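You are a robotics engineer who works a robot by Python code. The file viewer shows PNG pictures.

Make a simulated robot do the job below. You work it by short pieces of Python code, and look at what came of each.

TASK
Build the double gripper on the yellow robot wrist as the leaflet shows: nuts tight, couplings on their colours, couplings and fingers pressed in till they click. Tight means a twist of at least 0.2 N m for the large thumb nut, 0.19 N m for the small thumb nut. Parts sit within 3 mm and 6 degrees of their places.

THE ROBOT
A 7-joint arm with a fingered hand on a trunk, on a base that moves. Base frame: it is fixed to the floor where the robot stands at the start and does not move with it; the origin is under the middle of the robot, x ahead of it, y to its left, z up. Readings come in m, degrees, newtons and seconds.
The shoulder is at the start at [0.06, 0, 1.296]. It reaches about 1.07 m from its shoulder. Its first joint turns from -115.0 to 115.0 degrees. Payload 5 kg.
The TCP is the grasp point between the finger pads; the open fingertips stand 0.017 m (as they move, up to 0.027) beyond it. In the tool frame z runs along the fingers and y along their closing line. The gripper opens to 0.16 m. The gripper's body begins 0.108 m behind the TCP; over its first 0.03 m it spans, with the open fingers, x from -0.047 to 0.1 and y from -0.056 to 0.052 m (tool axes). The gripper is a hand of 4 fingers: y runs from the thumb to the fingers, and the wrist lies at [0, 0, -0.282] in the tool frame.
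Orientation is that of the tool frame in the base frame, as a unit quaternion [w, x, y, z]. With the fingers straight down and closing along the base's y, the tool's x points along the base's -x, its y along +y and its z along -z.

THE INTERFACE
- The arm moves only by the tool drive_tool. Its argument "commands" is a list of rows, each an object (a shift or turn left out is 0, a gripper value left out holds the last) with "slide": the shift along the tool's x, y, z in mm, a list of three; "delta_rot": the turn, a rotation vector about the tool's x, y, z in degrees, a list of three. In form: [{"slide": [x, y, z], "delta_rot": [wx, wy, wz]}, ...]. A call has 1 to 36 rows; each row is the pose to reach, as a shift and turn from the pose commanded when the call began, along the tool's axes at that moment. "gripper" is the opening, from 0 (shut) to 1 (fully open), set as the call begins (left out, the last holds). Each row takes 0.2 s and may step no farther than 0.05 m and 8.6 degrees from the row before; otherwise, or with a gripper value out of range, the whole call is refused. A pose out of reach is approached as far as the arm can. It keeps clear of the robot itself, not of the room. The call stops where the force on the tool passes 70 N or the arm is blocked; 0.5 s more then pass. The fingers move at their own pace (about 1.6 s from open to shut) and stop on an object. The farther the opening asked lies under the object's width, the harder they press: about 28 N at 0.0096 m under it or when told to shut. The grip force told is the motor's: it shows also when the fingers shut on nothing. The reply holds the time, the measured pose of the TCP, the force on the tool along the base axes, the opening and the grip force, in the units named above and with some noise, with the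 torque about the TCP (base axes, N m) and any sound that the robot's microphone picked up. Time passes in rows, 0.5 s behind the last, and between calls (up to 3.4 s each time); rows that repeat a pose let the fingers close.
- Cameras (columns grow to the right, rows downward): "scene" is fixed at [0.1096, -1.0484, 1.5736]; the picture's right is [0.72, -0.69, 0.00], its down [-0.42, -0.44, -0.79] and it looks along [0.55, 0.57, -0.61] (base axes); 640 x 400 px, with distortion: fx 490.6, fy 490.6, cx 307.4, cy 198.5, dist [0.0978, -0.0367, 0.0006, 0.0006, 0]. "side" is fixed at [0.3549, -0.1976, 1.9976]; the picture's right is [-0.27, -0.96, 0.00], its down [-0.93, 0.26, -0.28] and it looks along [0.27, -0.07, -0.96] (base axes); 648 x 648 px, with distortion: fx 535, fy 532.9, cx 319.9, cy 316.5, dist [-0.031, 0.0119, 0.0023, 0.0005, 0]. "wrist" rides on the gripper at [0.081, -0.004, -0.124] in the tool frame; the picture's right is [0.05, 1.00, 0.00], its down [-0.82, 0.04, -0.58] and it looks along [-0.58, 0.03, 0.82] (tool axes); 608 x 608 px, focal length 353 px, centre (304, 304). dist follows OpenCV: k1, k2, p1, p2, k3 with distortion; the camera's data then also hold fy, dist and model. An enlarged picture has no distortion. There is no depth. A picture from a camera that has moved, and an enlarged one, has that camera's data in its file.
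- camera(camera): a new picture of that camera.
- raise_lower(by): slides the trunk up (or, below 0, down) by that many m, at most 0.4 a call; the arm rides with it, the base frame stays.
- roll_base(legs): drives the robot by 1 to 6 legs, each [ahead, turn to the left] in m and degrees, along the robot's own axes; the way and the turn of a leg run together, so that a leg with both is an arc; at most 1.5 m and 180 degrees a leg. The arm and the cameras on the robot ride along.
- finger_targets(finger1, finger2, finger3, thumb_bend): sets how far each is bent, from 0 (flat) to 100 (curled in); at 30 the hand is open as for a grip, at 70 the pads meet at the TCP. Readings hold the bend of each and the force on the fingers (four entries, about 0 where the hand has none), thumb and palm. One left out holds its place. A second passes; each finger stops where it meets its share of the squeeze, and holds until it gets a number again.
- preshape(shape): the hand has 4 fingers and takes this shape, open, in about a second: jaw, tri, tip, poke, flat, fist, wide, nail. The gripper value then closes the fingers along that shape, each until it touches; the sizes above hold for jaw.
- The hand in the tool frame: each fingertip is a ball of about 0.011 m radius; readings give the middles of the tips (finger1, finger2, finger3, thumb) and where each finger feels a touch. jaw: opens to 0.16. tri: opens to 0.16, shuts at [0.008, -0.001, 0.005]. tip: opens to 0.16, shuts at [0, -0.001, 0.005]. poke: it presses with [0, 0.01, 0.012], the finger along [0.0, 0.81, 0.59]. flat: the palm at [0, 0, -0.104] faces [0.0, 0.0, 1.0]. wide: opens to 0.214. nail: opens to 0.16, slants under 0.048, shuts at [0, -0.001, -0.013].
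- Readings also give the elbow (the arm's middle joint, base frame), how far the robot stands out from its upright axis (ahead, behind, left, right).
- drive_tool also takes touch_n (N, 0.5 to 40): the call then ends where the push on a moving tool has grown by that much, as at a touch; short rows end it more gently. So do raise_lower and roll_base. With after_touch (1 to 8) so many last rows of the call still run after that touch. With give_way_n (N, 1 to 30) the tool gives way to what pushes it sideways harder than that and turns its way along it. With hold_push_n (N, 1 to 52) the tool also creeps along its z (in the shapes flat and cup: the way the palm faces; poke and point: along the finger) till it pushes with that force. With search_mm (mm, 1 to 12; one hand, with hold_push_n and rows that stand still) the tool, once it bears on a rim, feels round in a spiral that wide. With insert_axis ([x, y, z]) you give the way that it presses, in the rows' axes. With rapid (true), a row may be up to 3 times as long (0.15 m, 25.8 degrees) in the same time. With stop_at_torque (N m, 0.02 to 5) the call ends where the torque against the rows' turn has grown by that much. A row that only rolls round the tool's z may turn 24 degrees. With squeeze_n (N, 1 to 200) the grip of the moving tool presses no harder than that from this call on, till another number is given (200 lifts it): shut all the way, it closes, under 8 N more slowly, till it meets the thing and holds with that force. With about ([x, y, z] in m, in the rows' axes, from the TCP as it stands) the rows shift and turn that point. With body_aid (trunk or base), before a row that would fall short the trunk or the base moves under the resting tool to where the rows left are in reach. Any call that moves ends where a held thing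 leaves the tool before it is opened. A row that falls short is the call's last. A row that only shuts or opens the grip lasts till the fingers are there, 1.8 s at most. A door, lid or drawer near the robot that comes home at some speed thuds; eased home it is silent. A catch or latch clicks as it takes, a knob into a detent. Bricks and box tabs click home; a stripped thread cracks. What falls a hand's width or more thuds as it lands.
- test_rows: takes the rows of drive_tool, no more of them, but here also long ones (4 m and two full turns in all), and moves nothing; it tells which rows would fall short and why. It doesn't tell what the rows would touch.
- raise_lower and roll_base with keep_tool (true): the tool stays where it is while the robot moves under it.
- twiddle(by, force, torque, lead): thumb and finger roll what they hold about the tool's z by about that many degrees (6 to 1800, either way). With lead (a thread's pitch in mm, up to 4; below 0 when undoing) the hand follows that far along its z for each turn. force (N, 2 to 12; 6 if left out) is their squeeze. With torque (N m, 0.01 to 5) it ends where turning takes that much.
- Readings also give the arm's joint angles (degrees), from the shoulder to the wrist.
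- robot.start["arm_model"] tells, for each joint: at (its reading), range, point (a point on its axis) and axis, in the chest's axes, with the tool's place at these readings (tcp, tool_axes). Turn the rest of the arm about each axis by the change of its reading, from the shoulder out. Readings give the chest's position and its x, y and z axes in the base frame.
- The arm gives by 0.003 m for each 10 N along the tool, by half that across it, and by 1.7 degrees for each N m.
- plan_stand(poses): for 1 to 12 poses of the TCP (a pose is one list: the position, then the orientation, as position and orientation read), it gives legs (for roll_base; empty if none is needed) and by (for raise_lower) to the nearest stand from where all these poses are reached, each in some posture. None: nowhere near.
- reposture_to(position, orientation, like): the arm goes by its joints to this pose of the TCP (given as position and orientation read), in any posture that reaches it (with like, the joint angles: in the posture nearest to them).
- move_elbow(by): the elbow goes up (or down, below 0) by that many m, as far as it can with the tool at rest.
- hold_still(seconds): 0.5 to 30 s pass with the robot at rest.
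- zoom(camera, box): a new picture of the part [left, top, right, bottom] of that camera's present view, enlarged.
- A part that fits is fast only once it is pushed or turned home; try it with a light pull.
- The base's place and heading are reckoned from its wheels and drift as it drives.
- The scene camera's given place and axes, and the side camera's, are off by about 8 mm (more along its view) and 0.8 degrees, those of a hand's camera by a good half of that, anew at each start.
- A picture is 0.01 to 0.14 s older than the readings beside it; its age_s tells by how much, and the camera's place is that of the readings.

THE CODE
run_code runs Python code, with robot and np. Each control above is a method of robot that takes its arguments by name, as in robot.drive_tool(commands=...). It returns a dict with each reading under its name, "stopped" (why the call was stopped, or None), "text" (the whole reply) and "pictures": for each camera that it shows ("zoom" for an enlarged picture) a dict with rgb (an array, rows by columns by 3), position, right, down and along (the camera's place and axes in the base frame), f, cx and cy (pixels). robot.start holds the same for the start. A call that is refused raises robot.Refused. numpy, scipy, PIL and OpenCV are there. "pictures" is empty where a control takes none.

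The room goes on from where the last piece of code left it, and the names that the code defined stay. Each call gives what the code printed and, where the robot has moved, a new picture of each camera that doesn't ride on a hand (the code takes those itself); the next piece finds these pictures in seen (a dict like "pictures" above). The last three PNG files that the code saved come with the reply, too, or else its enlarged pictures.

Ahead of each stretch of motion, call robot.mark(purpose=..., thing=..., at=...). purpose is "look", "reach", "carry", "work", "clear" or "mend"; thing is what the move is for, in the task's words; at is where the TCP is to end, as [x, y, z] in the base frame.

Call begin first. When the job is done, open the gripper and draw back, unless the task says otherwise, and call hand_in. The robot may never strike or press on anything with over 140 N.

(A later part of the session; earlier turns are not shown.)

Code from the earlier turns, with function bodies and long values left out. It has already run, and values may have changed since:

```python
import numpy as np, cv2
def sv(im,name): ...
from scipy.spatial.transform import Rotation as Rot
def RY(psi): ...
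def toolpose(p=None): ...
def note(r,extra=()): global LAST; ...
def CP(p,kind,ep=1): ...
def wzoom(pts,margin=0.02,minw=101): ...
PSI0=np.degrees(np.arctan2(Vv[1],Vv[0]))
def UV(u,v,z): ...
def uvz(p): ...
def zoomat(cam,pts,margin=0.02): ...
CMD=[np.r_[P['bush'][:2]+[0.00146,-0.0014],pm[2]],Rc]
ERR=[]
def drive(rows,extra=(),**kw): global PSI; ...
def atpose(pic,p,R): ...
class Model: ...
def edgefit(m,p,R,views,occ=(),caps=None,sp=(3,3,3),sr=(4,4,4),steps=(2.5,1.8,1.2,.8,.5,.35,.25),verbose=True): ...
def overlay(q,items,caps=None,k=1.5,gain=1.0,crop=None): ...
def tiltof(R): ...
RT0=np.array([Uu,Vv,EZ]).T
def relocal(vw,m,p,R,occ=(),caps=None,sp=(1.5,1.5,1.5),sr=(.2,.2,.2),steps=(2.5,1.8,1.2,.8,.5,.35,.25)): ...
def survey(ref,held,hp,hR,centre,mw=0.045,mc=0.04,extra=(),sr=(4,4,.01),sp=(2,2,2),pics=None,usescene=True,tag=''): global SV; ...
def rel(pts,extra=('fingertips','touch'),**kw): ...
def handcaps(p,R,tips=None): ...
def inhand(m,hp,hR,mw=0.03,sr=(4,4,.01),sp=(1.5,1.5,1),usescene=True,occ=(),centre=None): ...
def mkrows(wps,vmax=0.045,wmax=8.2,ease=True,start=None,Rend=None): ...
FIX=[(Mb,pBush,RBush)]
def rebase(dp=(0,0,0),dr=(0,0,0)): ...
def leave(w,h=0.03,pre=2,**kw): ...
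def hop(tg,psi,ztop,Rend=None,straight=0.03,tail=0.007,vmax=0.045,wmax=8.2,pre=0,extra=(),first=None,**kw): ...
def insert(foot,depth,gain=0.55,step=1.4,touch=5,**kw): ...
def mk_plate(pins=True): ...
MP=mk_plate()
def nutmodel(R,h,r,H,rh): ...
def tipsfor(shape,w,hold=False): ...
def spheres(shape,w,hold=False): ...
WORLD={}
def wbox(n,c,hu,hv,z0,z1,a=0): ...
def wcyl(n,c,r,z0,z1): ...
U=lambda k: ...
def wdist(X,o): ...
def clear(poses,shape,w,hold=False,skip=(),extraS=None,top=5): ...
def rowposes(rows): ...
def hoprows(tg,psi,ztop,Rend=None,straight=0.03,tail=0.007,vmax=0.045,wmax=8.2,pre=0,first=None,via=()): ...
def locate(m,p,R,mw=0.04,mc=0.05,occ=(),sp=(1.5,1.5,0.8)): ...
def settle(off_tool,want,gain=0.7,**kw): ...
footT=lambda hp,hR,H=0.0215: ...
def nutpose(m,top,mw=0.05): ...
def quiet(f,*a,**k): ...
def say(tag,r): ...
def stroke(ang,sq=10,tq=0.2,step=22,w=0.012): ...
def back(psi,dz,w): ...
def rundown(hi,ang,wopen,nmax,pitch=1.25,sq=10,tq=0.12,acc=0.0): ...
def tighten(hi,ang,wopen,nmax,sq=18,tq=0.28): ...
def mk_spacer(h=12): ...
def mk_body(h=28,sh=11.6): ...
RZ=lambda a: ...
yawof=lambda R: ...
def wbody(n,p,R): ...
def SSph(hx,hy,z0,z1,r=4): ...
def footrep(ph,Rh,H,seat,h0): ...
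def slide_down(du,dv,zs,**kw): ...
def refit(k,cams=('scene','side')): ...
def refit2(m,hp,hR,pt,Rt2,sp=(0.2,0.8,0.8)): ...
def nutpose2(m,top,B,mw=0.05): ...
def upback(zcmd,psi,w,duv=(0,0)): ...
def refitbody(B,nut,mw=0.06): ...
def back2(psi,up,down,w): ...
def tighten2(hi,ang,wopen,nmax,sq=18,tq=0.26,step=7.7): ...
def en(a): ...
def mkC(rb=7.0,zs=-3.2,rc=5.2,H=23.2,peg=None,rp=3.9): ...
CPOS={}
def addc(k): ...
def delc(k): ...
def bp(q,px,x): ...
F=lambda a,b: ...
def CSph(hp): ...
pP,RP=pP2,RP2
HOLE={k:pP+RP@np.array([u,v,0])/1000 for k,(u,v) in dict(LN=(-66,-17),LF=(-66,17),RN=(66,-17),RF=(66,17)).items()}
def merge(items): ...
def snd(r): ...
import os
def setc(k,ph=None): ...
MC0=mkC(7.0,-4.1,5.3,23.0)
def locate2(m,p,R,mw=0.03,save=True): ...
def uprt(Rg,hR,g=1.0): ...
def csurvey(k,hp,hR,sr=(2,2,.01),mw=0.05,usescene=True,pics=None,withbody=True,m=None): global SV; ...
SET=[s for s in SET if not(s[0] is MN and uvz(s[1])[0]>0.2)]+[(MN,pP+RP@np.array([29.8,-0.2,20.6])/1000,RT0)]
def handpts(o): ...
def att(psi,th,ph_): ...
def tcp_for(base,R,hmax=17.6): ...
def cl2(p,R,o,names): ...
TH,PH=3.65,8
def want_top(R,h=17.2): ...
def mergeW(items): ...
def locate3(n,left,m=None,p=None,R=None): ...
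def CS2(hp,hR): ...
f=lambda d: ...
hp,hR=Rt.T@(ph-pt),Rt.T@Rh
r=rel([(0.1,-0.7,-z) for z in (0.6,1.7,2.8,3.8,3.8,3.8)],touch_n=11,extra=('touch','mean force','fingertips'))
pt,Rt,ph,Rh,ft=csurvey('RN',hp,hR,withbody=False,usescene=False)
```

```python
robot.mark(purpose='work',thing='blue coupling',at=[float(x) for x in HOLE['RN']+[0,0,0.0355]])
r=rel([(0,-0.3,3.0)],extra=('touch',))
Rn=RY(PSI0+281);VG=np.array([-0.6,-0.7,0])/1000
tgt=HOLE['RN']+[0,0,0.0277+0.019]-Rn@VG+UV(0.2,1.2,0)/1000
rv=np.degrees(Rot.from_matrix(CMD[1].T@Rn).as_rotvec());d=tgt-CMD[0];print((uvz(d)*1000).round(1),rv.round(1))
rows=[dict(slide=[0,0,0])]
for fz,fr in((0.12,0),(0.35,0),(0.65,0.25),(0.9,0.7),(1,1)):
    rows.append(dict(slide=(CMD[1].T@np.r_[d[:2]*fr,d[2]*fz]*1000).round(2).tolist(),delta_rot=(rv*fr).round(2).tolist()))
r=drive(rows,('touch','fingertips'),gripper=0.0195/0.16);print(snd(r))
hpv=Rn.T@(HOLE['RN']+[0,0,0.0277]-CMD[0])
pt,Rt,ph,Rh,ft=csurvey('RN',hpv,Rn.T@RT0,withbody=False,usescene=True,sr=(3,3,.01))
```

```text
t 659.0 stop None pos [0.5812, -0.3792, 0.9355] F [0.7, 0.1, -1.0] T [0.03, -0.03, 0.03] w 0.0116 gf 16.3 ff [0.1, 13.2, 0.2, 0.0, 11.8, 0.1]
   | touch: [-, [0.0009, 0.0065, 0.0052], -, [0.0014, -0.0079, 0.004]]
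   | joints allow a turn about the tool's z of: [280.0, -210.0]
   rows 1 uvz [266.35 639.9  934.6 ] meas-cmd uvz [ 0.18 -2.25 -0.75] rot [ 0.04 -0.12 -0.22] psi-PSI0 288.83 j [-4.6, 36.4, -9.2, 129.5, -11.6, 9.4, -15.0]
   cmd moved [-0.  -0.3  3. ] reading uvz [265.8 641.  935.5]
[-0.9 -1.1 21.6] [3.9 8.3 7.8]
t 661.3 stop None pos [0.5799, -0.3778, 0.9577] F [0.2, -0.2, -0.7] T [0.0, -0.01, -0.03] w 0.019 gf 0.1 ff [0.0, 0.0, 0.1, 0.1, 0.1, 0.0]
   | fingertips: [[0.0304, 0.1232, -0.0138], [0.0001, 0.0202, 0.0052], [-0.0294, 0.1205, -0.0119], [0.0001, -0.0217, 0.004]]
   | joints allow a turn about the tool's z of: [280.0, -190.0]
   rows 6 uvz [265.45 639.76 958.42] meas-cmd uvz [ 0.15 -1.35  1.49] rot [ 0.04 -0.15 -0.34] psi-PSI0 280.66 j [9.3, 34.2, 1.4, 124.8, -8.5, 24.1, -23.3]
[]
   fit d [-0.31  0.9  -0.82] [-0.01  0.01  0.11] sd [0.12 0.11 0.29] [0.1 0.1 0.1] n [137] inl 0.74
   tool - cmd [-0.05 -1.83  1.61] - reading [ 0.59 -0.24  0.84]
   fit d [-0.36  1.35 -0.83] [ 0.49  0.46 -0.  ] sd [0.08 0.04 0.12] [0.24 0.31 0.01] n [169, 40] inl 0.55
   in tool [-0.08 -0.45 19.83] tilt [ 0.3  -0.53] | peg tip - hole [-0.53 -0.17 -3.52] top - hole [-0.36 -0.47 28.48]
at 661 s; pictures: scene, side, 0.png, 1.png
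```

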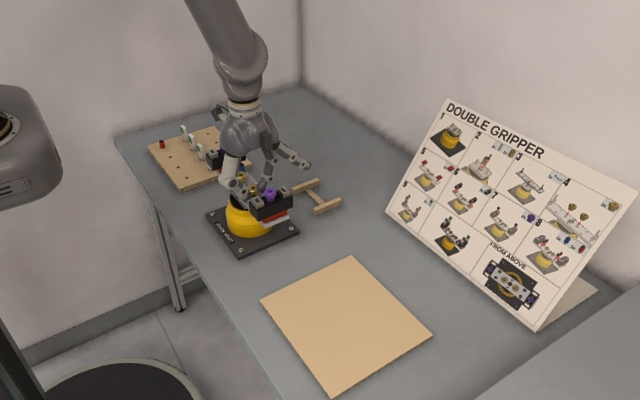

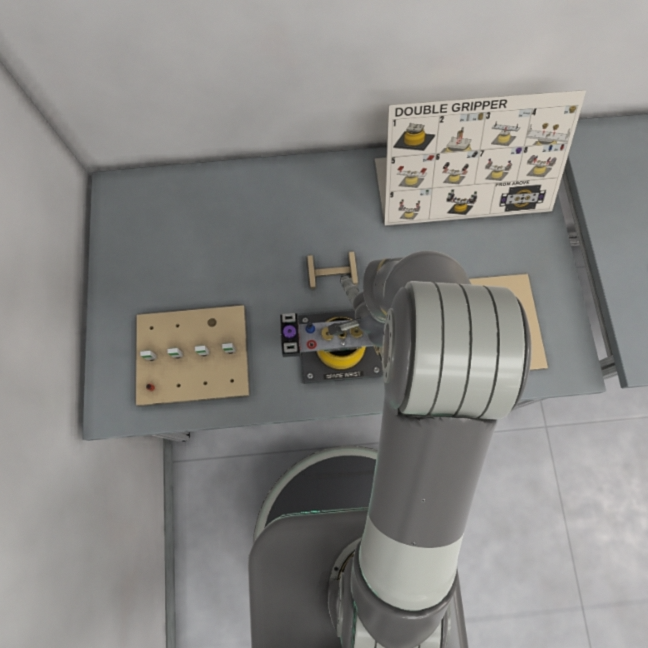

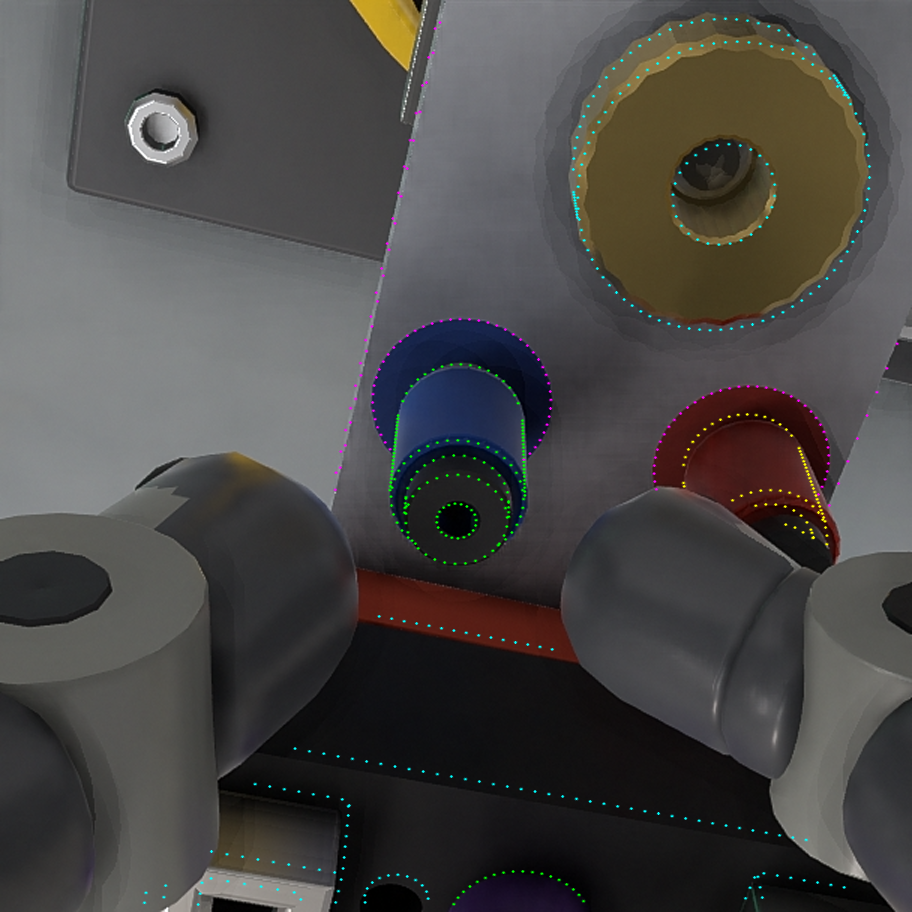

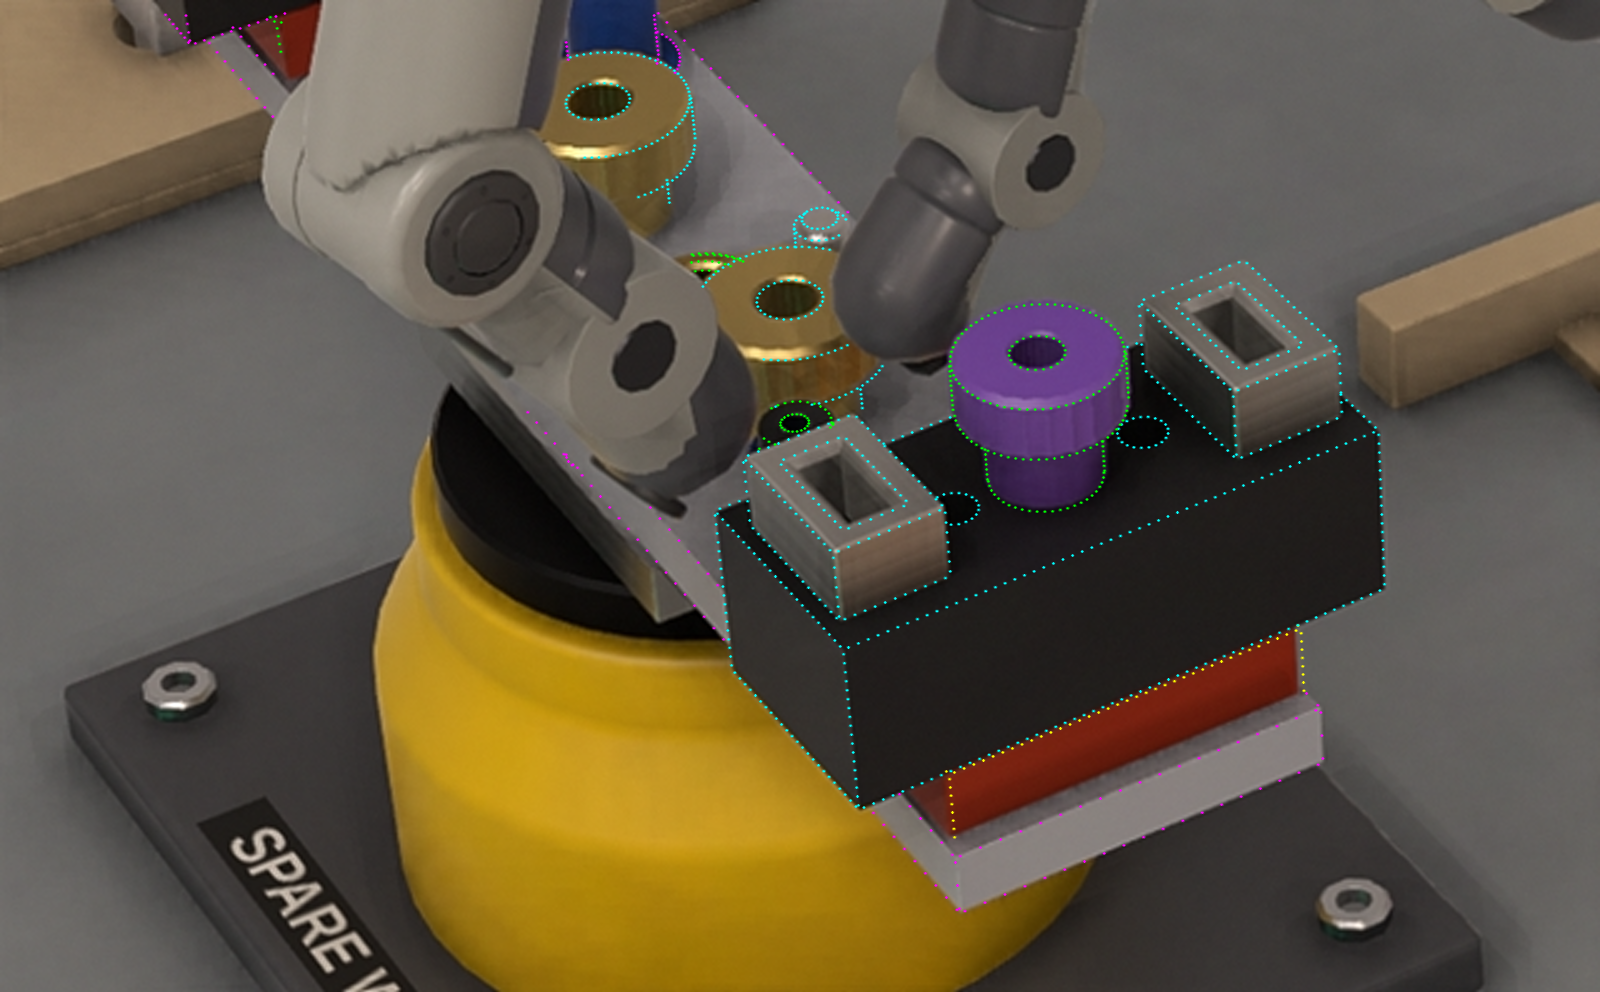

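```python
import inspect
robot.mark(purpose='work',thing='blue coupling',at=[float(x) for x in CMD[0]-[0,0,0.016]])
r=rel([(0,0,0)]+[(0,0,-z) for z in (2,4,6,8,10,12,13.5,15,16.5)],touch_n=18,gripper=0,squeeze_n=27)
print(snd(r));print(r['text'])
```

```text
t 664.0 stop None pos [0.581, -0.3774, 0.9477] F [0.9, 0.6, 16.7] T [0.02, -0.01, 0.02] w 0.0 gf 27.3 ff [0.1, 0.0, 0.0, 0.0, 0.1, 0.0]
   | fingertips: [[0.0299, 0.1023, 0.0019], [-0.0005, 0.0065, 0.0049], [-0.0304, 0.1052, 0.0001], [0.0002, -0.009, 0.0027]]
   | joints allow a turn about the tool's z of: [270.0, -190.0]
   | heard: snap
   rows 10 uvz [264.93 640.37 948.15] meas-cmd uvz [-0.37 -0.74  7.72] rot [ 0.44 -0.22 -0.29] psi-PSI0 280.71 j [9.3, 35.9, 1.4, 124.5, -8.1, 22.3, -22.8]
   cmd moved [  0.    0.  -16.5] reading uvz [264.1 640.5 947.7]
['heard: snap']
time: 664.0
position: [0.581, -0.3774, 0.9477]
orientation: [0.003, 0.707, 0.708, 0.002]
ft_force: [0.9, 0.6, 16.7]
ft_torque: [0.02, -0.01, 0.02]
grip_width: 0.0
grip_force: 27.3
shape: tip
bend: [19.0, 71.0, 17.0, 71.0]
finger forces: [0.1, 0.0, 0.0, 0.0, 0.1, 0.0]
fingertips: [[0.0299, 0.1023, 0.0019], [-0.0005, 0.0065, 0.0049], [-0.0304, 0.1052, 0.0001], [0.0002, -0.009, 0.0027]]
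joint angles: [9.3, 35.9, 1.4, 124.5, -8.1, 22.3, -22.8]
elbow: [0.4182, -0.3231, 1.586]
joints allow a turn about the tool's z of: [270.0, -190.0]
trunk travel left (down, up): [-0.904, 0.086]
robot x, y, heading: [0.1171, -0.2239, -11.7]
stands out: [0.611, 0.302, 0.345, 0.345]
chest position: [0.1166, -0.2227, 1.2952]
chest axes: [[0.9804, -0.1969, 0.0006], [0.1969, 0.9804, -0.0002], [-0.0005, 0.0003, 1.0]]
heard: snap
at 664 s; pictures: scene, side
```

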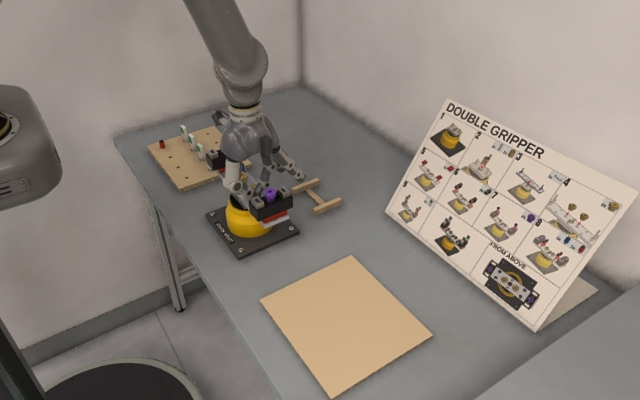

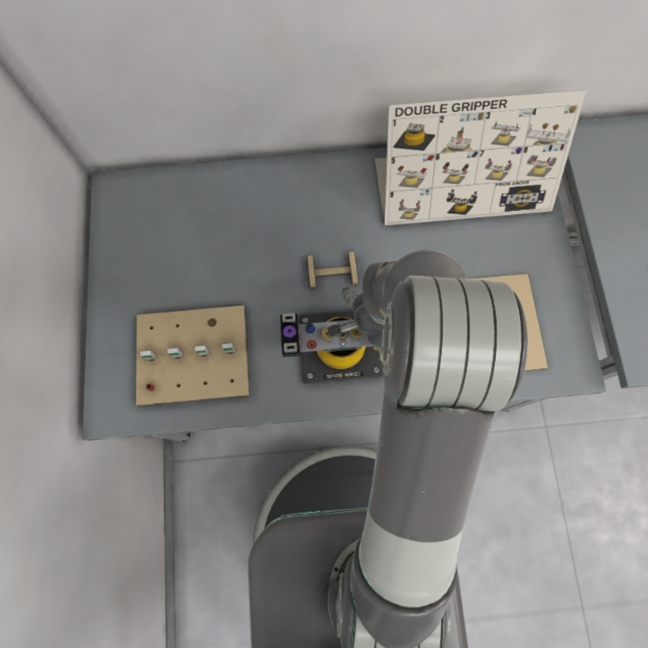

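```python
setc('RN')
print(PSI0,TH,{k:(uvz(v)*1000).round(1) for k,v in CPOS.items()},{k:(uvz(v)*1000).round(1) for k,v in HOLE.items()})
print(WORLD.keys())
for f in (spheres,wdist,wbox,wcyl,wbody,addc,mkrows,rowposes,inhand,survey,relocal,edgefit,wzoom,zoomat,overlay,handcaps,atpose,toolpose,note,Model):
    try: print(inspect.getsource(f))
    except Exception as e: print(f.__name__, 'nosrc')
```

```text
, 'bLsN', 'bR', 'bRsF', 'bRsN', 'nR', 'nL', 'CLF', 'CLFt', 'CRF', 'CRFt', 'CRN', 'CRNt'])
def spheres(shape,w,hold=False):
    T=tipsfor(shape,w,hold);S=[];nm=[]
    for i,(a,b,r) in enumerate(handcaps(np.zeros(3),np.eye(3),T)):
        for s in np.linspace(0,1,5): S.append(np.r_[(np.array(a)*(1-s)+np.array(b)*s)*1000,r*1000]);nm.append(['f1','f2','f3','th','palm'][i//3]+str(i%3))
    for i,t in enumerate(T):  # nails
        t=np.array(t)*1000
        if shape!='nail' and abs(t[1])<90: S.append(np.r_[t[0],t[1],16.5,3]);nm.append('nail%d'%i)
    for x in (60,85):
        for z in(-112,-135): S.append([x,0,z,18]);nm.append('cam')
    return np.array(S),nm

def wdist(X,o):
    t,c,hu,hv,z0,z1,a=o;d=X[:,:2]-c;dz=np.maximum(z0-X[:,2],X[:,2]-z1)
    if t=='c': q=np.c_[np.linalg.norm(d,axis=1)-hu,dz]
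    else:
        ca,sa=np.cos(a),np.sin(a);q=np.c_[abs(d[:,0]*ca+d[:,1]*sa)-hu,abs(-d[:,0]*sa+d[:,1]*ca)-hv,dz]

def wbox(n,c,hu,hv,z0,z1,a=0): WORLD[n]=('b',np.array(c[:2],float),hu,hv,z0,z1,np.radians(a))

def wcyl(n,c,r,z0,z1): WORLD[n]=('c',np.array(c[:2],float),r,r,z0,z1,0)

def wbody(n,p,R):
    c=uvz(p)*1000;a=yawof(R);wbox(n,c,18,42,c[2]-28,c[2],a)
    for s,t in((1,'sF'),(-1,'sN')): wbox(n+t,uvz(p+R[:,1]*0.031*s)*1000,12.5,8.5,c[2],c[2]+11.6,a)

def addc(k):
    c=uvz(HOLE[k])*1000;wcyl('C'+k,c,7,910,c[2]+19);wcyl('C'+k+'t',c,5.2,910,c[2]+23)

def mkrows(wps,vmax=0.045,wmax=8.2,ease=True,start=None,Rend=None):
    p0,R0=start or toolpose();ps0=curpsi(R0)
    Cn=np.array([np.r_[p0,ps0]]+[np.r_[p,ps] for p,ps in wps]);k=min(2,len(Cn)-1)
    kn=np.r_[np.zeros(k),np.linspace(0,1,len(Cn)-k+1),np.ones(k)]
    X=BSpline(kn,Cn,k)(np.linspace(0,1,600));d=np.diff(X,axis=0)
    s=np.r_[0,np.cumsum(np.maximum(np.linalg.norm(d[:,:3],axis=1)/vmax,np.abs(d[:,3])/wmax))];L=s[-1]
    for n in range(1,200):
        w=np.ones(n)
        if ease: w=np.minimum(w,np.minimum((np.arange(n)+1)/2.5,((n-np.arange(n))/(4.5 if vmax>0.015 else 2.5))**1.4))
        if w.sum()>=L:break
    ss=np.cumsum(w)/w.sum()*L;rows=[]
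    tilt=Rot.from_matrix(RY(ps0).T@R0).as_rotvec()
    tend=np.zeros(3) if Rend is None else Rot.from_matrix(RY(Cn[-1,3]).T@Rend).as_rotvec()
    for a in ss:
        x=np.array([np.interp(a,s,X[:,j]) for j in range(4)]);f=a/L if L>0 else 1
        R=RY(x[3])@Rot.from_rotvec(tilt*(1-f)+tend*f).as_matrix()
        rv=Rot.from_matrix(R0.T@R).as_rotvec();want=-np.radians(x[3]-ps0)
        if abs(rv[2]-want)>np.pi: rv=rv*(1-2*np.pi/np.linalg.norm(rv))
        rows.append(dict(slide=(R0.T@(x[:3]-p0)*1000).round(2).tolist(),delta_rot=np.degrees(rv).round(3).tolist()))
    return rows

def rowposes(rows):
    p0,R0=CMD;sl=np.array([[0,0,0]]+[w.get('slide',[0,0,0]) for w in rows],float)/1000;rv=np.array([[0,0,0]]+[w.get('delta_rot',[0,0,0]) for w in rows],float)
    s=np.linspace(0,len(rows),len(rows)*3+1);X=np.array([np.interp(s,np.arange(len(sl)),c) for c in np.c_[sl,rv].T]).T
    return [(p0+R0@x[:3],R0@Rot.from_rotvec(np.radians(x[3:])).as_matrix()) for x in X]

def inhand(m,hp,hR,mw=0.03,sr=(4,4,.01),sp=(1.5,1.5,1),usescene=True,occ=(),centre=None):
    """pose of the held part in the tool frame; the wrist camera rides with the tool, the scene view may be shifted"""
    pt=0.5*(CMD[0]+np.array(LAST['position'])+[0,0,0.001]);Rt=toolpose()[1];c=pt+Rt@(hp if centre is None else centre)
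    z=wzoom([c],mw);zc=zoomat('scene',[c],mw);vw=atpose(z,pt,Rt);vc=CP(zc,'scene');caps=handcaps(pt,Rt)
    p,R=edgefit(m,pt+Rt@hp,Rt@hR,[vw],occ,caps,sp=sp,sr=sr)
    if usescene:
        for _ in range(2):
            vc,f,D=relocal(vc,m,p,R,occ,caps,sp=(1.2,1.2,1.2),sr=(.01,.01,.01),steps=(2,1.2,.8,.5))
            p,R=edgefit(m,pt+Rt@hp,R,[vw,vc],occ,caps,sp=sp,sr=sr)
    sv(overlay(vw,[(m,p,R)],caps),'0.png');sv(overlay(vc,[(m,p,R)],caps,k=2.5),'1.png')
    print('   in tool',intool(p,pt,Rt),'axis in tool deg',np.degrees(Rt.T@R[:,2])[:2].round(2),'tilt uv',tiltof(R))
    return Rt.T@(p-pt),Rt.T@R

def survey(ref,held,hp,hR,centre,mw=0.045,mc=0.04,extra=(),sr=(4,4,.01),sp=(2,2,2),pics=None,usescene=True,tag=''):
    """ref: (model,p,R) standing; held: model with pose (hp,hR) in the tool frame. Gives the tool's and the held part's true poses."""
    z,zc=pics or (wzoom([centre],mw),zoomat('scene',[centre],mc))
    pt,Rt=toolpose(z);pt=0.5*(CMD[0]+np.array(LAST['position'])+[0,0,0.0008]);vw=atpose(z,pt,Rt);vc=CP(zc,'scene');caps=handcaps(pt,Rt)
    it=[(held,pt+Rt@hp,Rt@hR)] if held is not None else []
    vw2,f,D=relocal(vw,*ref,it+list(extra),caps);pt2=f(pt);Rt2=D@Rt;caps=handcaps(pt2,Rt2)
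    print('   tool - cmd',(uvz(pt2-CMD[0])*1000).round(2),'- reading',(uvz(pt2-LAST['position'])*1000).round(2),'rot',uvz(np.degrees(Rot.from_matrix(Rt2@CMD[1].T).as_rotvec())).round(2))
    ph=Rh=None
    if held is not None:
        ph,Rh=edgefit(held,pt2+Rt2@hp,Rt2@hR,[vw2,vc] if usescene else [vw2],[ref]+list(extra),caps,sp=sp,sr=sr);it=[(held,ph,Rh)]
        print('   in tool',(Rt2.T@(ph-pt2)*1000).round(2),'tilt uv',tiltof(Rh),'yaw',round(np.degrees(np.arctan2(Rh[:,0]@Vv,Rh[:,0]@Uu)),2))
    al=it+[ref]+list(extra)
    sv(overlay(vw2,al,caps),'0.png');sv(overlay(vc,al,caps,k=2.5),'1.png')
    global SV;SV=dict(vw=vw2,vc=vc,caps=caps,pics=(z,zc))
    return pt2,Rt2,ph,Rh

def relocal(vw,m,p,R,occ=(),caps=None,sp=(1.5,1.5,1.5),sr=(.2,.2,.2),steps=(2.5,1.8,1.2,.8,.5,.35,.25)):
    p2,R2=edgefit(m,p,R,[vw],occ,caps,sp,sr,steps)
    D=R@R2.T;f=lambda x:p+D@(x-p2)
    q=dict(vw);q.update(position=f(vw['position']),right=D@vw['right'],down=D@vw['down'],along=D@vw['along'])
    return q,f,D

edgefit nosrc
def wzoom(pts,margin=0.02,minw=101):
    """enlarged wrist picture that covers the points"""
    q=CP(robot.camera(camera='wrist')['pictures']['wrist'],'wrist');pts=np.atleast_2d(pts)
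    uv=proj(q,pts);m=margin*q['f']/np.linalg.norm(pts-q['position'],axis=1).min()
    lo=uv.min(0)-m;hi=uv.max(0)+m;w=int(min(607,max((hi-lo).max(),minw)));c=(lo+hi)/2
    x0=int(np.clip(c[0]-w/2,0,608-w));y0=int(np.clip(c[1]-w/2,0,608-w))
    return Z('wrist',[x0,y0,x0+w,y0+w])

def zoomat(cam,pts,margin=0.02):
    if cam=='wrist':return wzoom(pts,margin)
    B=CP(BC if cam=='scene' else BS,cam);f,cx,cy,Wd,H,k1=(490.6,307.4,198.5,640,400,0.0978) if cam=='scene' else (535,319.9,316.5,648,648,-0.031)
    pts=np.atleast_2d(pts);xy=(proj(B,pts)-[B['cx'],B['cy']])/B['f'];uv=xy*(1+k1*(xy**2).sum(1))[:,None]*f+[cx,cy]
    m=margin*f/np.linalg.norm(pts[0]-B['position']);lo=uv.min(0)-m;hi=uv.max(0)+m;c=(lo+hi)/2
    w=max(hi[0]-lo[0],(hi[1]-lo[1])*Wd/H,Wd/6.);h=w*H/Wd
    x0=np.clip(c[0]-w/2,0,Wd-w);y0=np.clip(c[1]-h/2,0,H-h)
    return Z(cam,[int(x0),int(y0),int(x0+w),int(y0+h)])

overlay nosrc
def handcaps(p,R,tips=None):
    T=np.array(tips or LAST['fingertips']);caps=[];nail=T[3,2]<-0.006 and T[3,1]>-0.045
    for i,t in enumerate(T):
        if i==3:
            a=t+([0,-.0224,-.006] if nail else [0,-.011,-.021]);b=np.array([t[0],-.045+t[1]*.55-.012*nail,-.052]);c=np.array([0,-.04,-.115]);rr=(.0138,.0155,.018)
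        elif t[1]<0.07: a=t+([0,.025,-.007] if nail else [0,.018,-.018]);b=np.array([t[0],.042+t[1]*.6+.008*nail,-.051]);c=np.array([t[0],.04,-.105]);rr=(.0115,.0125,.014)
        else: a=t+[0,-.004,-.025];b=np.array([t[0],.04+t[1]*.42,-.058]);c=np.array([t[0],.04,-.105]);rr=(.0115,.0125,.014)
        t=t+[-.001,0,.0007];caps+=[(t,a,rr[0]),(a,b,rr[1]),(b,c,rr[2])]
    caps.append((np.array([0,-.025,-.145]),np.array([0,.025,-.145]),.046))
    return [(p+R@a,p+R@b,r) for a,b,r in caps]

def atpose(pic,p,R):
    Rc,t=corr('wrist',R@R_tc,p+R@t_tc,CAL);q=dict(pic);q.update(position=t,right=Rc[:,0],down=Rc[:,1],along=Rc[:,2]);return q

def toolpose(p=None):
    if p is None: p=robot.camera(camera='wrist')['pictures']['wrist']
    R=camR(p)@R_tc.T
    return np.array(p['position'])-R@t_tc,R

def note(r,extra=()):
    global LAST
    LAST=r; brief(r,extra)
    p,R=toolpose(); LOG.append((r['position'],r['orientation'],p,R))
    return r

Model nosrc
at 664 s; pictures: none, as the robot has not moved
```

```python
print(PSI0,TH,{k:(uvz(v)*1000).round(1) for k,v in CPOS.items()},{k:(uvz(v)*1000).round(1) for k,v in HOLE.items()})
print({k:(v[0],v[1].round(1),v[2:]) for k,v in WORLD.items()})
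Rg=att(PSI0+177,TH,-8);wt=want_top(Rg,17.8);print('want',wt)
tg=CPOS['c1']-Rg@wt/1000;print(uvz(tg)*1000)
print(clear([(tg,Rg)],'tip',0.026,False,top=6));print(clear([(tg,Rg)],'tip',0.012,True,top=6))
print([ (np.round(uvz(e[0])*1000),uvz(e[1]).round(1),e[3]) for e in ERR[-22:]])
```

```text
-10.60205829282848 3.65 {'c1': array([-230.8,  596.1,  837.3]), 'c2': array([-171. ,  596.2,  837.2]), 'c3': array([-110.9,  596.2,  837.3]), 'c4': array([-50.8, 596.2, 837.3])} {'LN': array([133.8, 640.1, 910.2]), 'LF': array([134. , 674.1, 910.2]), 'RN': array([265.8, 639.3, 910.2]), 'RF': array([266. , 673.3, 910.2])}
{'table': ('b', array([200., 800.]), (600, 270, 780, 801, np.float64(0.0))), 'tray': ('b', array([538.7, 676.5]), (125, 115, 800, 806, np.float64(0.0))), 'board': ('b', array([-140.3,  666. ]), (125.5, 105, 800, 814.2, np.float64(0.0))), 'base': ('b', array([199.1, 656.1]), (88, 78, 800, 812, np.float64(0.0))), 'yellow': ('c', array([199.1, 656.1]), (62, 62, 810, 882, 0)), 'disc': ('c', array([199.1, 656.1]), (50, 50, 880, 890, 0)), 'flange': ('b', array([199.1, 656.1]), (40, 30, 890, 900, np.float64(0.0))), 'plate': ('b', array([199.1, 656.1]), (130, 29, 900, 910.1, np.float64(0.0))), 'bush': ('c', array([199.1, 656.1]), (10, 10, 900, 914.2, 0)), 'dowel-1': ('c', array([199.1, 635.5]), (4, 4, 900, 918.5, 0)), 'stud-1': ('c', array([169.1, 656.1]), (4, 4, 900, 922, 0)), 'endstud-1': ('c', array([ 91.1, 656.1]), (3, 3, 900, 962.5, 0)), 'pin-1-1': ('c', array([ 91.1, 641.1]), (3, 3, 900, 930.5, 0)), 'pin-1+1': ('c', array([ 91.1, 671.1]), (3, 3, 900, 930.5, 0)), 'dowel+1': ('c', array([199.1, 676.7]), (4, 4, 900, 918.5, 0)), 'stud+1': ('c', array([229.1, 656.1]), (4, 4, 900, 922, 0)), 'endstud+1': ('c', array([307.1, 656.1]), (3, 3, 900, 962.5, 0)), 'pin+1-1': ('c', array([307.1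, 641.1]), (3, 3, 900, 930.5, 0)), 'pin+1+1': ('c', array([307.1, 671.1]), (3, 3, 900, 930.5, 0)), 'c1': ('c', array([-230.6,  596. ]), (7, 7, 814, 837.3, 0)), 'f1': ('b', array([-229. ,  664.4]), (10, 5, 814, 864.6, np.float64(0.0))), 'f2': ('b', array([-169.7,  664.7]), (10, 5, 814, 864.6, np.float64(0.0))), 'f3': ('b', array([-109.7,  664.7]), (10, 5, 814, 864.6, np.float64(0.0))), 'f4': ('b', array([-50.2, 664.7]), (10, 5, 814, 864.6, np.float64(0.0))), 'leaflet': ('b', array([ 540., 1040.]), (210, 100, 800, 1050, np.float64(0.0))), 'wall': ('b', array([-480.,  800.]), (100, 600, 0, 2500, np.float64(0.0))), 'nutR': ('c', array([229.1, 656.1]), (14, 14, 910, 931.2, 0)), 'nutL': ('c', array([169.1, 656.1]), (14, 14, 910, 931.2, 0)), 'spR': ('b', array([307.1, 656.1]), (18, 28, 910, 922.2, np.float64(0.0))), 'spL': ('b', array([ 91.1, 656.1]), (18, 28, 910, 922, np.float64(0.0))), 'bL': ('b', array([ 91.4, 657.4]), (18, 42, np.float64(921.6777954110084), np.float64(949.6777954110084), np.float64(-0.018086451283474525))), 'bLsF': ('b', array([ 92. , 688.4]), (12.5, 8.5, np.float64(949.6777954110084), np.float64(961.2777954110085), np.float64(-0.018086451283474525))), 'bLsN': ('b', array([ 90.8, 626.4]), (12.5, 8.5, np.float64(949.6777954110084), np.float64(961.2777954110085), np.float64(-0.018086451283474525))), 'bR': ('b', array([308. , 656.7]), (18, 42, np.float64(922.1852080613761), np.float64(950.1852080613761), np.float64(0.013117339491213624))), 'bRsF': ('b', array([307.6, 687.7]), (12.5, 8.5, np.float64(950.1852080613761), np.float64(961.7852080613761), np.float64(0.013117339491213624))), 'bRsN': ('b', array([308.4, 625.7]), (12.5, 8.5, np.float64(950.1852080613761), np.float64(961.7852080613761), np.float64(0.013117339491213624))), 'nR': ('c', array([307.6, 656.5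]), (12, 12, 949, 970.3, 0)), 'nL': ('c', array([ 91.6, 656.5]), (12, 12, 949, 970.3, 0)), 'CLF': ('c', array([134. , 674.1]), (7, 7, 910, np.float64(929.1725462257984), 0)), 'CLFt': ('c', array([134. , 674.1]), (5.2, 5.2, 910, np.float64(933.1725462257984), 0)), 'CRF': ('c', array([266. , 673.3]), (7, 7, 910, np.float64(929.2279320581796), 0)), 'CRFt': ('c', array([266. , 673.3]), (5.2, 5.2, 910, np.float64(933.2279320581796), 0)), 'CRN': ('c', array([265.8, 639.3]), (7, 7, 910, np.float64(929.2284098968006), 0)), 'CRNt': ('c', array([265.8, 639.3]), (5.2, 5.2, 910, np.float64(933.2284098968006), 0))}
want [ 0.1237 -0.5722 -0.1389]
[-230.1899  595.9967  837.1476]
[('board', (2.0, 'nail3', 0)), ('c1', (3.9, 'th0', 0)), ('table', (15.2, 'nail3', 0)), ('f3', (32.5, 'f10', 0)), ('f1', (50.4, 'th0', 0)), ('f2', (50.4, 'f12', 0))]
[('c1', (-3.1, 'th0', 0)), ('board', (2.5, 'nail3', 0)), ('table', (15.7, 'nail3', 0)), ('f3', (31.1, 'f10', 0)), ('f2', (34.6, 'f11', 0)), ('f1', (49.4, 'th0', 0))]
[(array([267., 673., 938.]), array([-0.2, -2.2, -1.8]), False), (array([266., 676., 934.]), array([-1.1,  0.5,  0. ]), True), (array([267., 674., 929.]), array([-0.7, -1.4,  0. ]), True), (array([267., 674., 929.]), array([-0.4, -0.6, -0.3]), True), (array([265., 675., 931.]), array([-1.3, -0.4, -0.5]), False), (array([266., 674., 929.]), array([-1. , -2.8, -2.6]), False), (array([266., 675., 929.]), array([-0.5, -1.4,  0. ]), True), (array([267., 673., 930.]), array([ 0.6, -2.6, -2.4]), False), (array([267., 673., 930.]), array([ 0.6, -2.7, -3.6]), False), (array([267., 675., 977.]), array([ 0.5, -0.7, -1.6]), False), (array([-170.,  599.,  840.]), array([-0.2,  3.8, -3.8]), False), (array([-170.,  599.,  839.]), array([-0.3,  3.7, -1.7]), False), (array([-170.,  596.,  837.]), array([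 0.3,  1.2, -2.2]), False), (array([-170.,  596.,  871.]), array([-0. ,  1.1, -3.8]), False), (array([264., 639., 946.]), array([ 0.4, -1.4, -1.5]), False), (array([267., 638., 942.]), array([ 1.4, -3.1, -1.3]), False), (array([265., 640., 942.]), array([-0.6, -2.9,  0.2]), False), (array([266., 640., 936.]), array([-0.5, -3. , -0. ]), True), (array([266., 641., 936.]), array([ 0.1, -1.7,  3.5]), False), (array([266., 640., 935.]), array([ 0.2, -2.3, -0.8]), False), (array([265., 640., 958.]), array([ 0.2, -1.3,  1.5]), False), (array([265., 640., 948.]), array([-0.4, -0.7,  7.7]), False)]
at 664 s; pictures: none, as the robot has not moved
```

```python
robot.mark(purpose='clear',thing='blue coupling',at=[float(x) for x in CMD[0]+[0,0,0.046]])
r=rel([(0,0,z) for z in (3,8,15,24,34,42,46)])
zc=zoomat('scene',[HOLE['RN']+[0,0,0.014]],0.035);vc=CP(zc,'scene');pt,Rt=toolpose();caps=handcaps(pt,Rt)
sv(overlay(vc,[(MP,pP,RP)]+SET+FIX,caps,k=2.5),'1.png')
z=wzoom([HOLE['RN']+[0,0,0.014]],0.05);sv(z['rgb'],'0.png')
```

```text
t 665.7 stop None pos [0.5806, -0.3779, 0.9867] F [-0.4, 0.5, 0.3] T [0.01, -0.02, -0.04] w 0.0 gf 26.8 ff [0.0, 0.1, 0.0, 0.0, 0.0, 0.0]
   | fingertips: [[0.0299, 0.1023, 0.0019], [-0.0005, 0.0065, 0.0049], [-0.0304, 0.1052, 0.0001], [0.0002, -0.009, 0.0027]]
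   | joints allow a turn about the tool's z of: [290.0, -190.0]
   rows 7 uvz [265.36 640.23 986.96] meas-cmd uvz [ 0.06 -0.87  0.53] rot [ 0.22 -0.21 -0.4 ] psi-PSI0 280.6 j [9.7, 30.2, 1.7, 125.3, -9.4, 28.2, -24.7]
   cmd moved [ 0. -0. 46.] reading uvz [264.6 640.2 986.7]
at 666 s; pictures: scene, side, 1.png, 0.png
```

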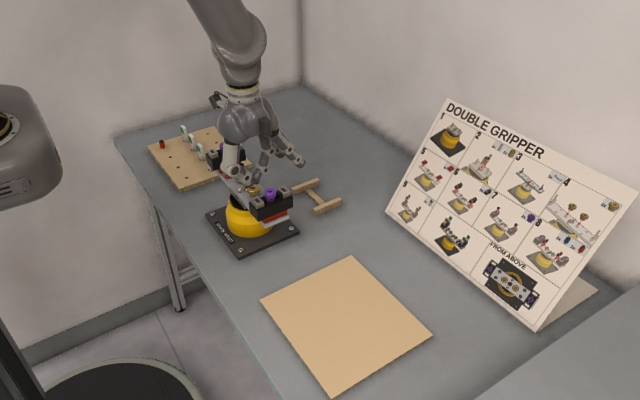

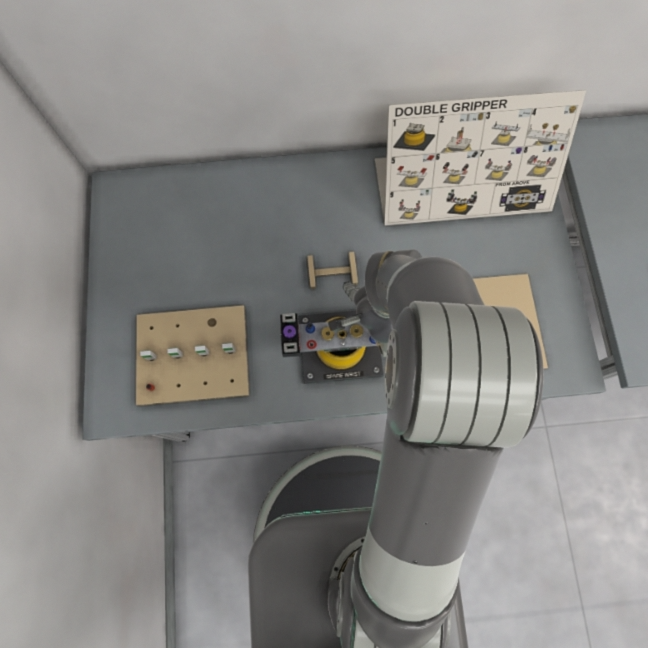

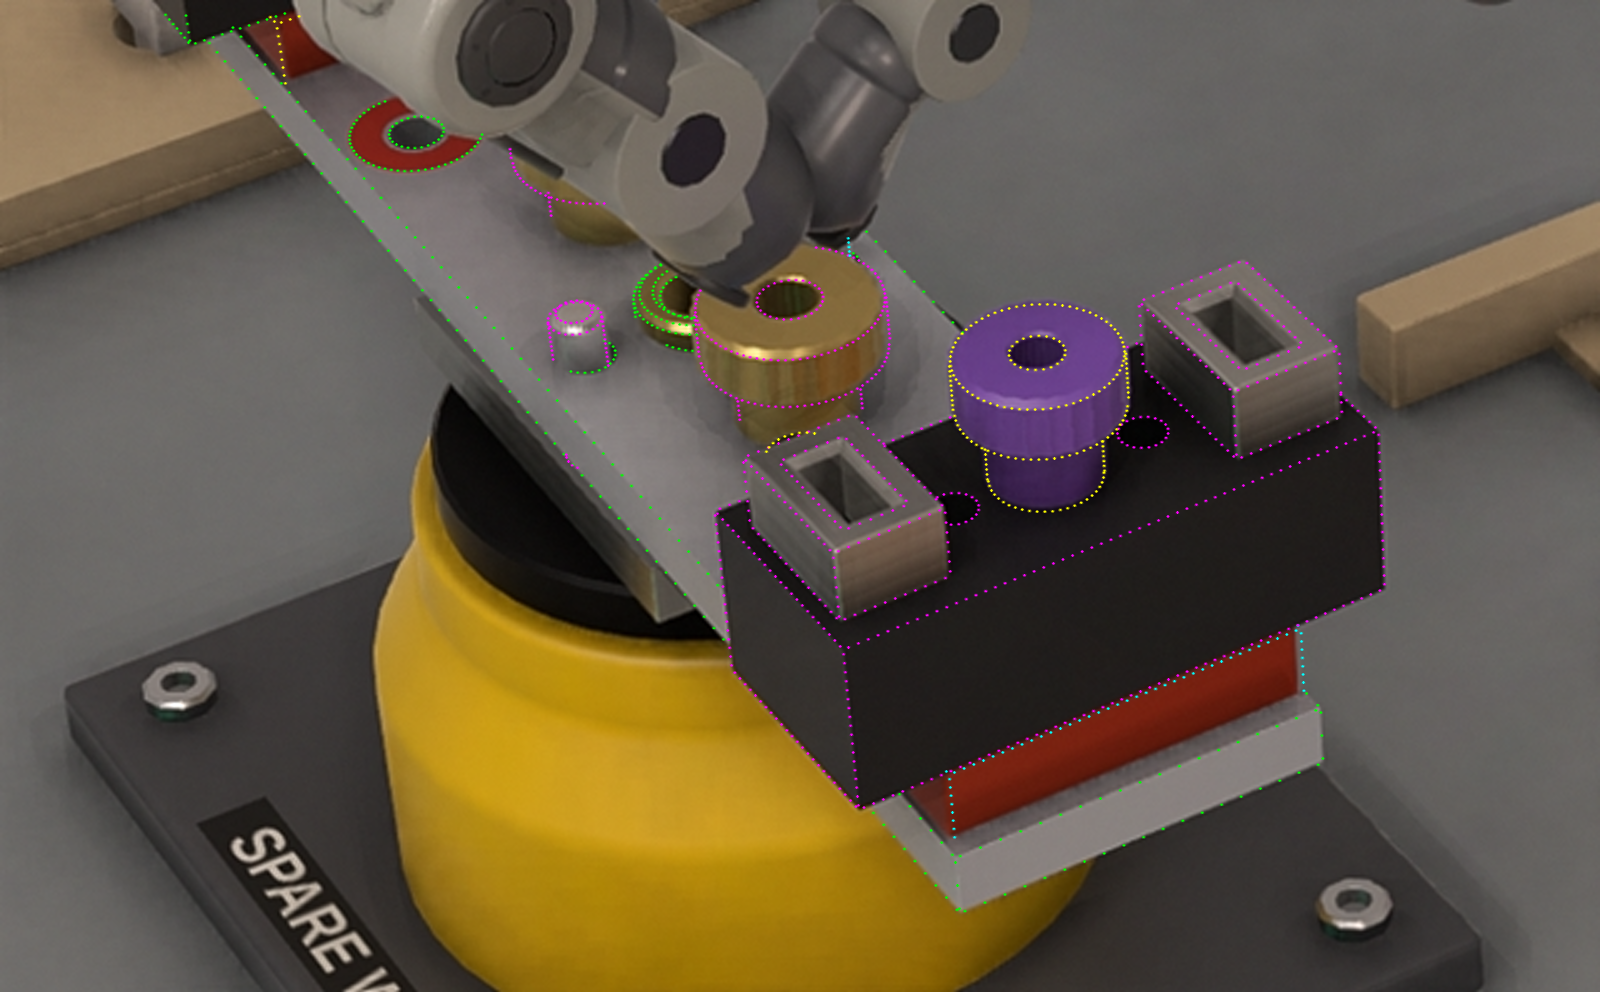

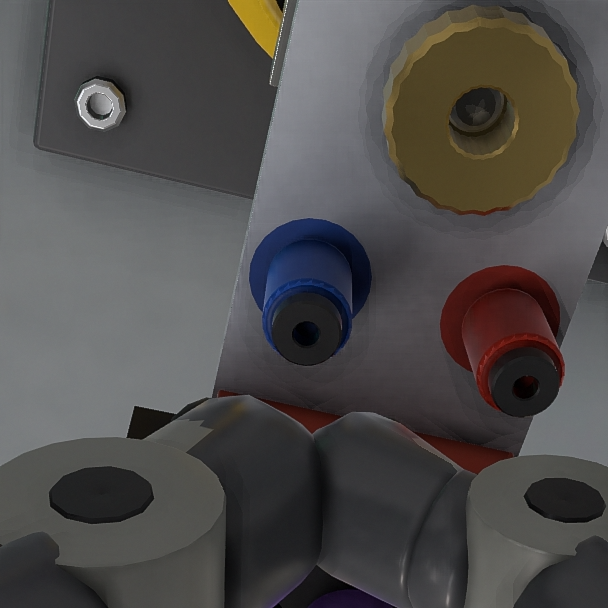

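```python
pt,Rt=toolpose(z);vw=atpose(z,pt,Rt);caps=handcaps(pt,Rt)
vw,f,D=relocal(vw,MP,pP,RP,SET+FIX,caps,sp=(2,2,1.0),sr=(.1,.1,.15),steps=(4,3,2.5,1.8,1.2,.8,.5,.35))
for k in('RN','RF'):
    ph,Rh=edgefit(MC0,HOLE[k]+[0,0,0.023],RT0,[vw],(),handcaps(f(pt),D@Rt),sp=(.3,.3,2),sr=(.3,.3,.01));print(k,(uvz(ph-HOLE[k])*1000).round(2))
sv(overlay(vw,[(MP,pP,RP)]+SET+FIX,handcaps(f(pt),D@Rt)),'0.png')
Rg=att(PSI0+177,TH,-8);wt=want_top(Rg,17.8);tg=CPOS['c1']-Rg@wt/1000
hov=tg+UV(0.3,-2.5,8+3)/1000
rows=hoprows(hov,PSI0+177,1.02,Rend=Rg)
print(len(rows),clear(rowposes(rows),'tip',0.026,False,top=5));print(robot.test_rows(commands=rows)['text'])
```

```text
fit d [0.39 0.75 0.01] [ 0.02 -0.01  0.03] sd [0.11 0.11 0.3 ] [0.1  0.1  0.09] n [150] inl 0.69
   fit d [-0.29 -0.32  0.95] [ 0.02 -0.06 -0.  ] sd [0.21 0.07 0.5 ] [0.2  0.22 0.01] n [170] inl 0.45
RN [-0.29 -0.32 23.95]
   fit d [-0.47  0.54  2.73] [-0.21  0.05  0.  ] sd [0.2  0.13 0.45] [0.21 0.22 0.01] n [169] inl 0.44
RF [-0.47  0.54 25.73]
22 [('c1', (4.1, 'th0', 66)), ('board', (13.0, 'nail3', 66)), ('bRsN', (17.8, 'th0', 0)), ('bR', (22.8, 'th0', 0)), ('nR', (24.1, 'f20', 0))]
every row is in reach
fingertips at the last pose, as now bent (base frame): [[0.631, 0.011, 0.856], [0.627, 0.11, 0.842], [0.573, 0.023, 0.85], [0.63, 0.126, 0.843]]
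at 666 s; pictures: scene, side, 0.png
```

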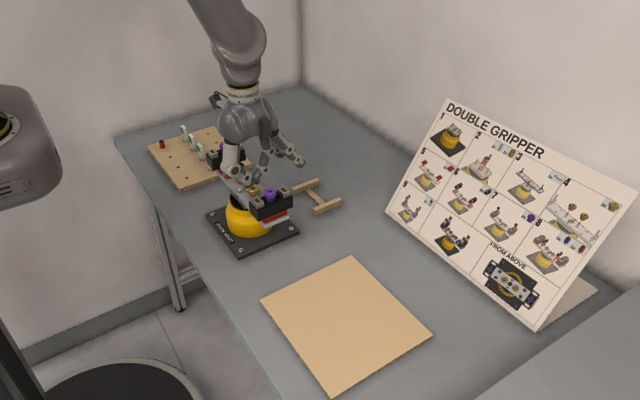

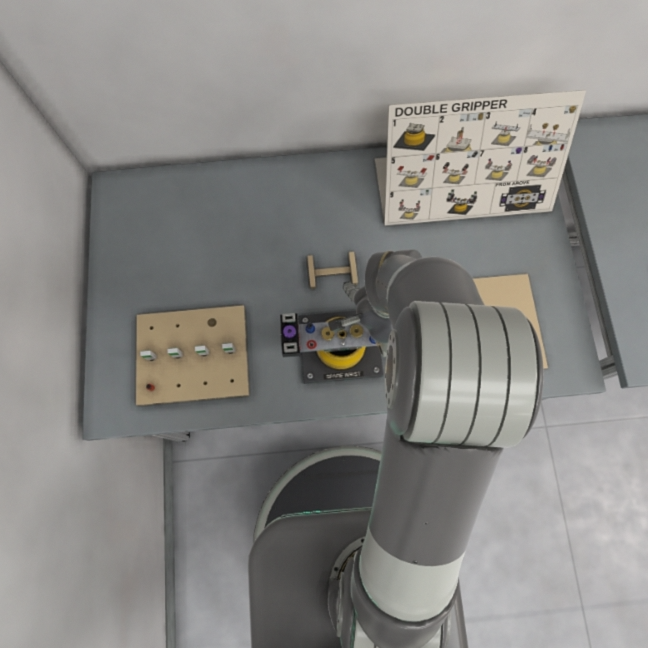

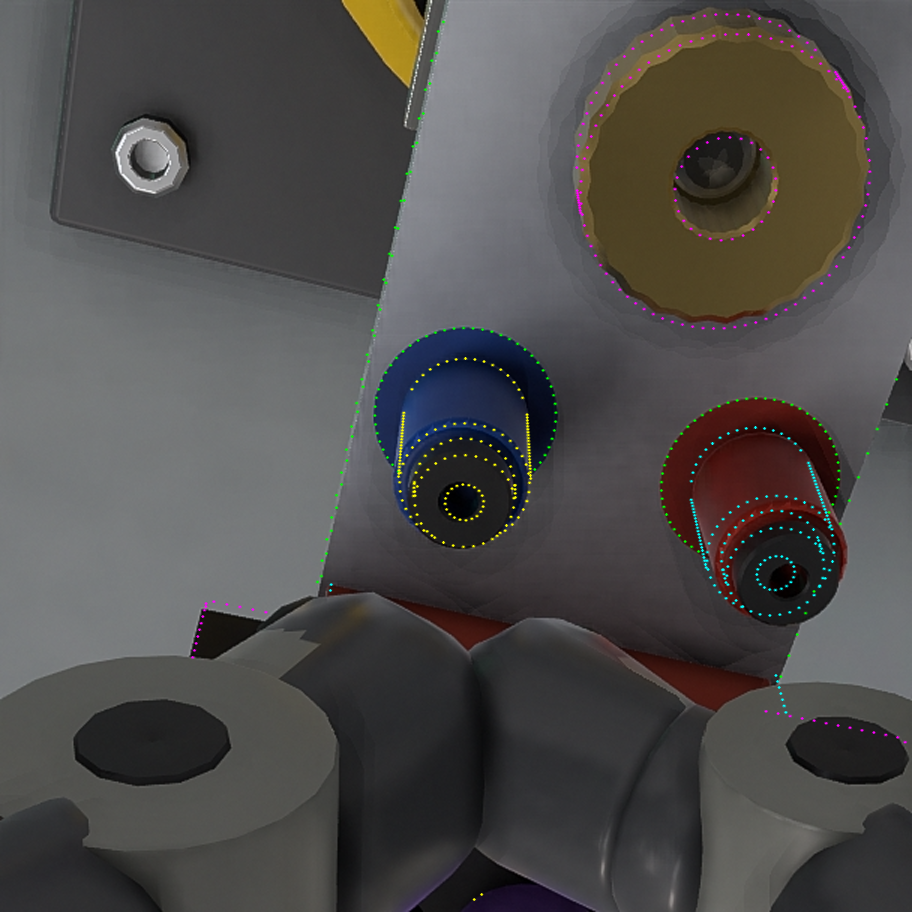

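```python
z2=wzoom([HOLE['RF']+[0,0,0.012]],0.018)
v2=atpose(z2,f(pt),D@Rt)
sv(cv2.convertScaleAbs(z2['rgb'],alpha=2.0),'2.png')
for sp,sr in(((1,1,.05),(4,4,.01)),((1,1,2),(4,4,.01)),((1,1,3),(.05,.05,.01))):
    ph,Rh=edgefit(MC0,HOLE['RF']+[0,0,0.023],RT0,[v2],(),None,sp=sp,sr=sr);print((uvz(ph-HOLE['RF'])*1000).round(2),tiltof(Rh),'base',(uvz(ph-Rh[:,2]*.023-HOLE['RF'])*1000).round(2))
    if sp[2]==2: sv(overlay(v2,[(MP,pP,RP),(MC0,ph,Rh)],None),'0.png')
sv(overlay(v2,[(MP,pP,RP),(MC0,ph,Rh)],None),'1.png')
```

```text
fit d [0.63 1.77 0.01] [-3.31  0.64  0.  ] sd [0.05 0.05 0.05] [0.25 0.26 0.01] n [168] inl 0.35
[ 0.63  1.77 23.01] [0.64 3.31] base [0.38 0.44 0.05]
   fit d [-1.77  0.17  5.51] [-2.36 -0.34  0.  ] sd [0.24 0.16 0.52] [0.23 0.26 0.01] n [169] inl 0.56
[-1.77  0.17 28.51] [-0.34  2.36] base [-1.63 -0.78  5.53]
   fit d [-1.22  0.15  4.55] [-0.02 -0.01 -0.  ] sd [0.24 0.16 0.54] [0.05 0.05 0.01] n [169] inl 0.49
[-1.22  0.15 27.55] [-0.01  0.02] base [-1.22  0.15  4.55]
at 666 s; pictures: 2.png, 0.png, 1.png
```

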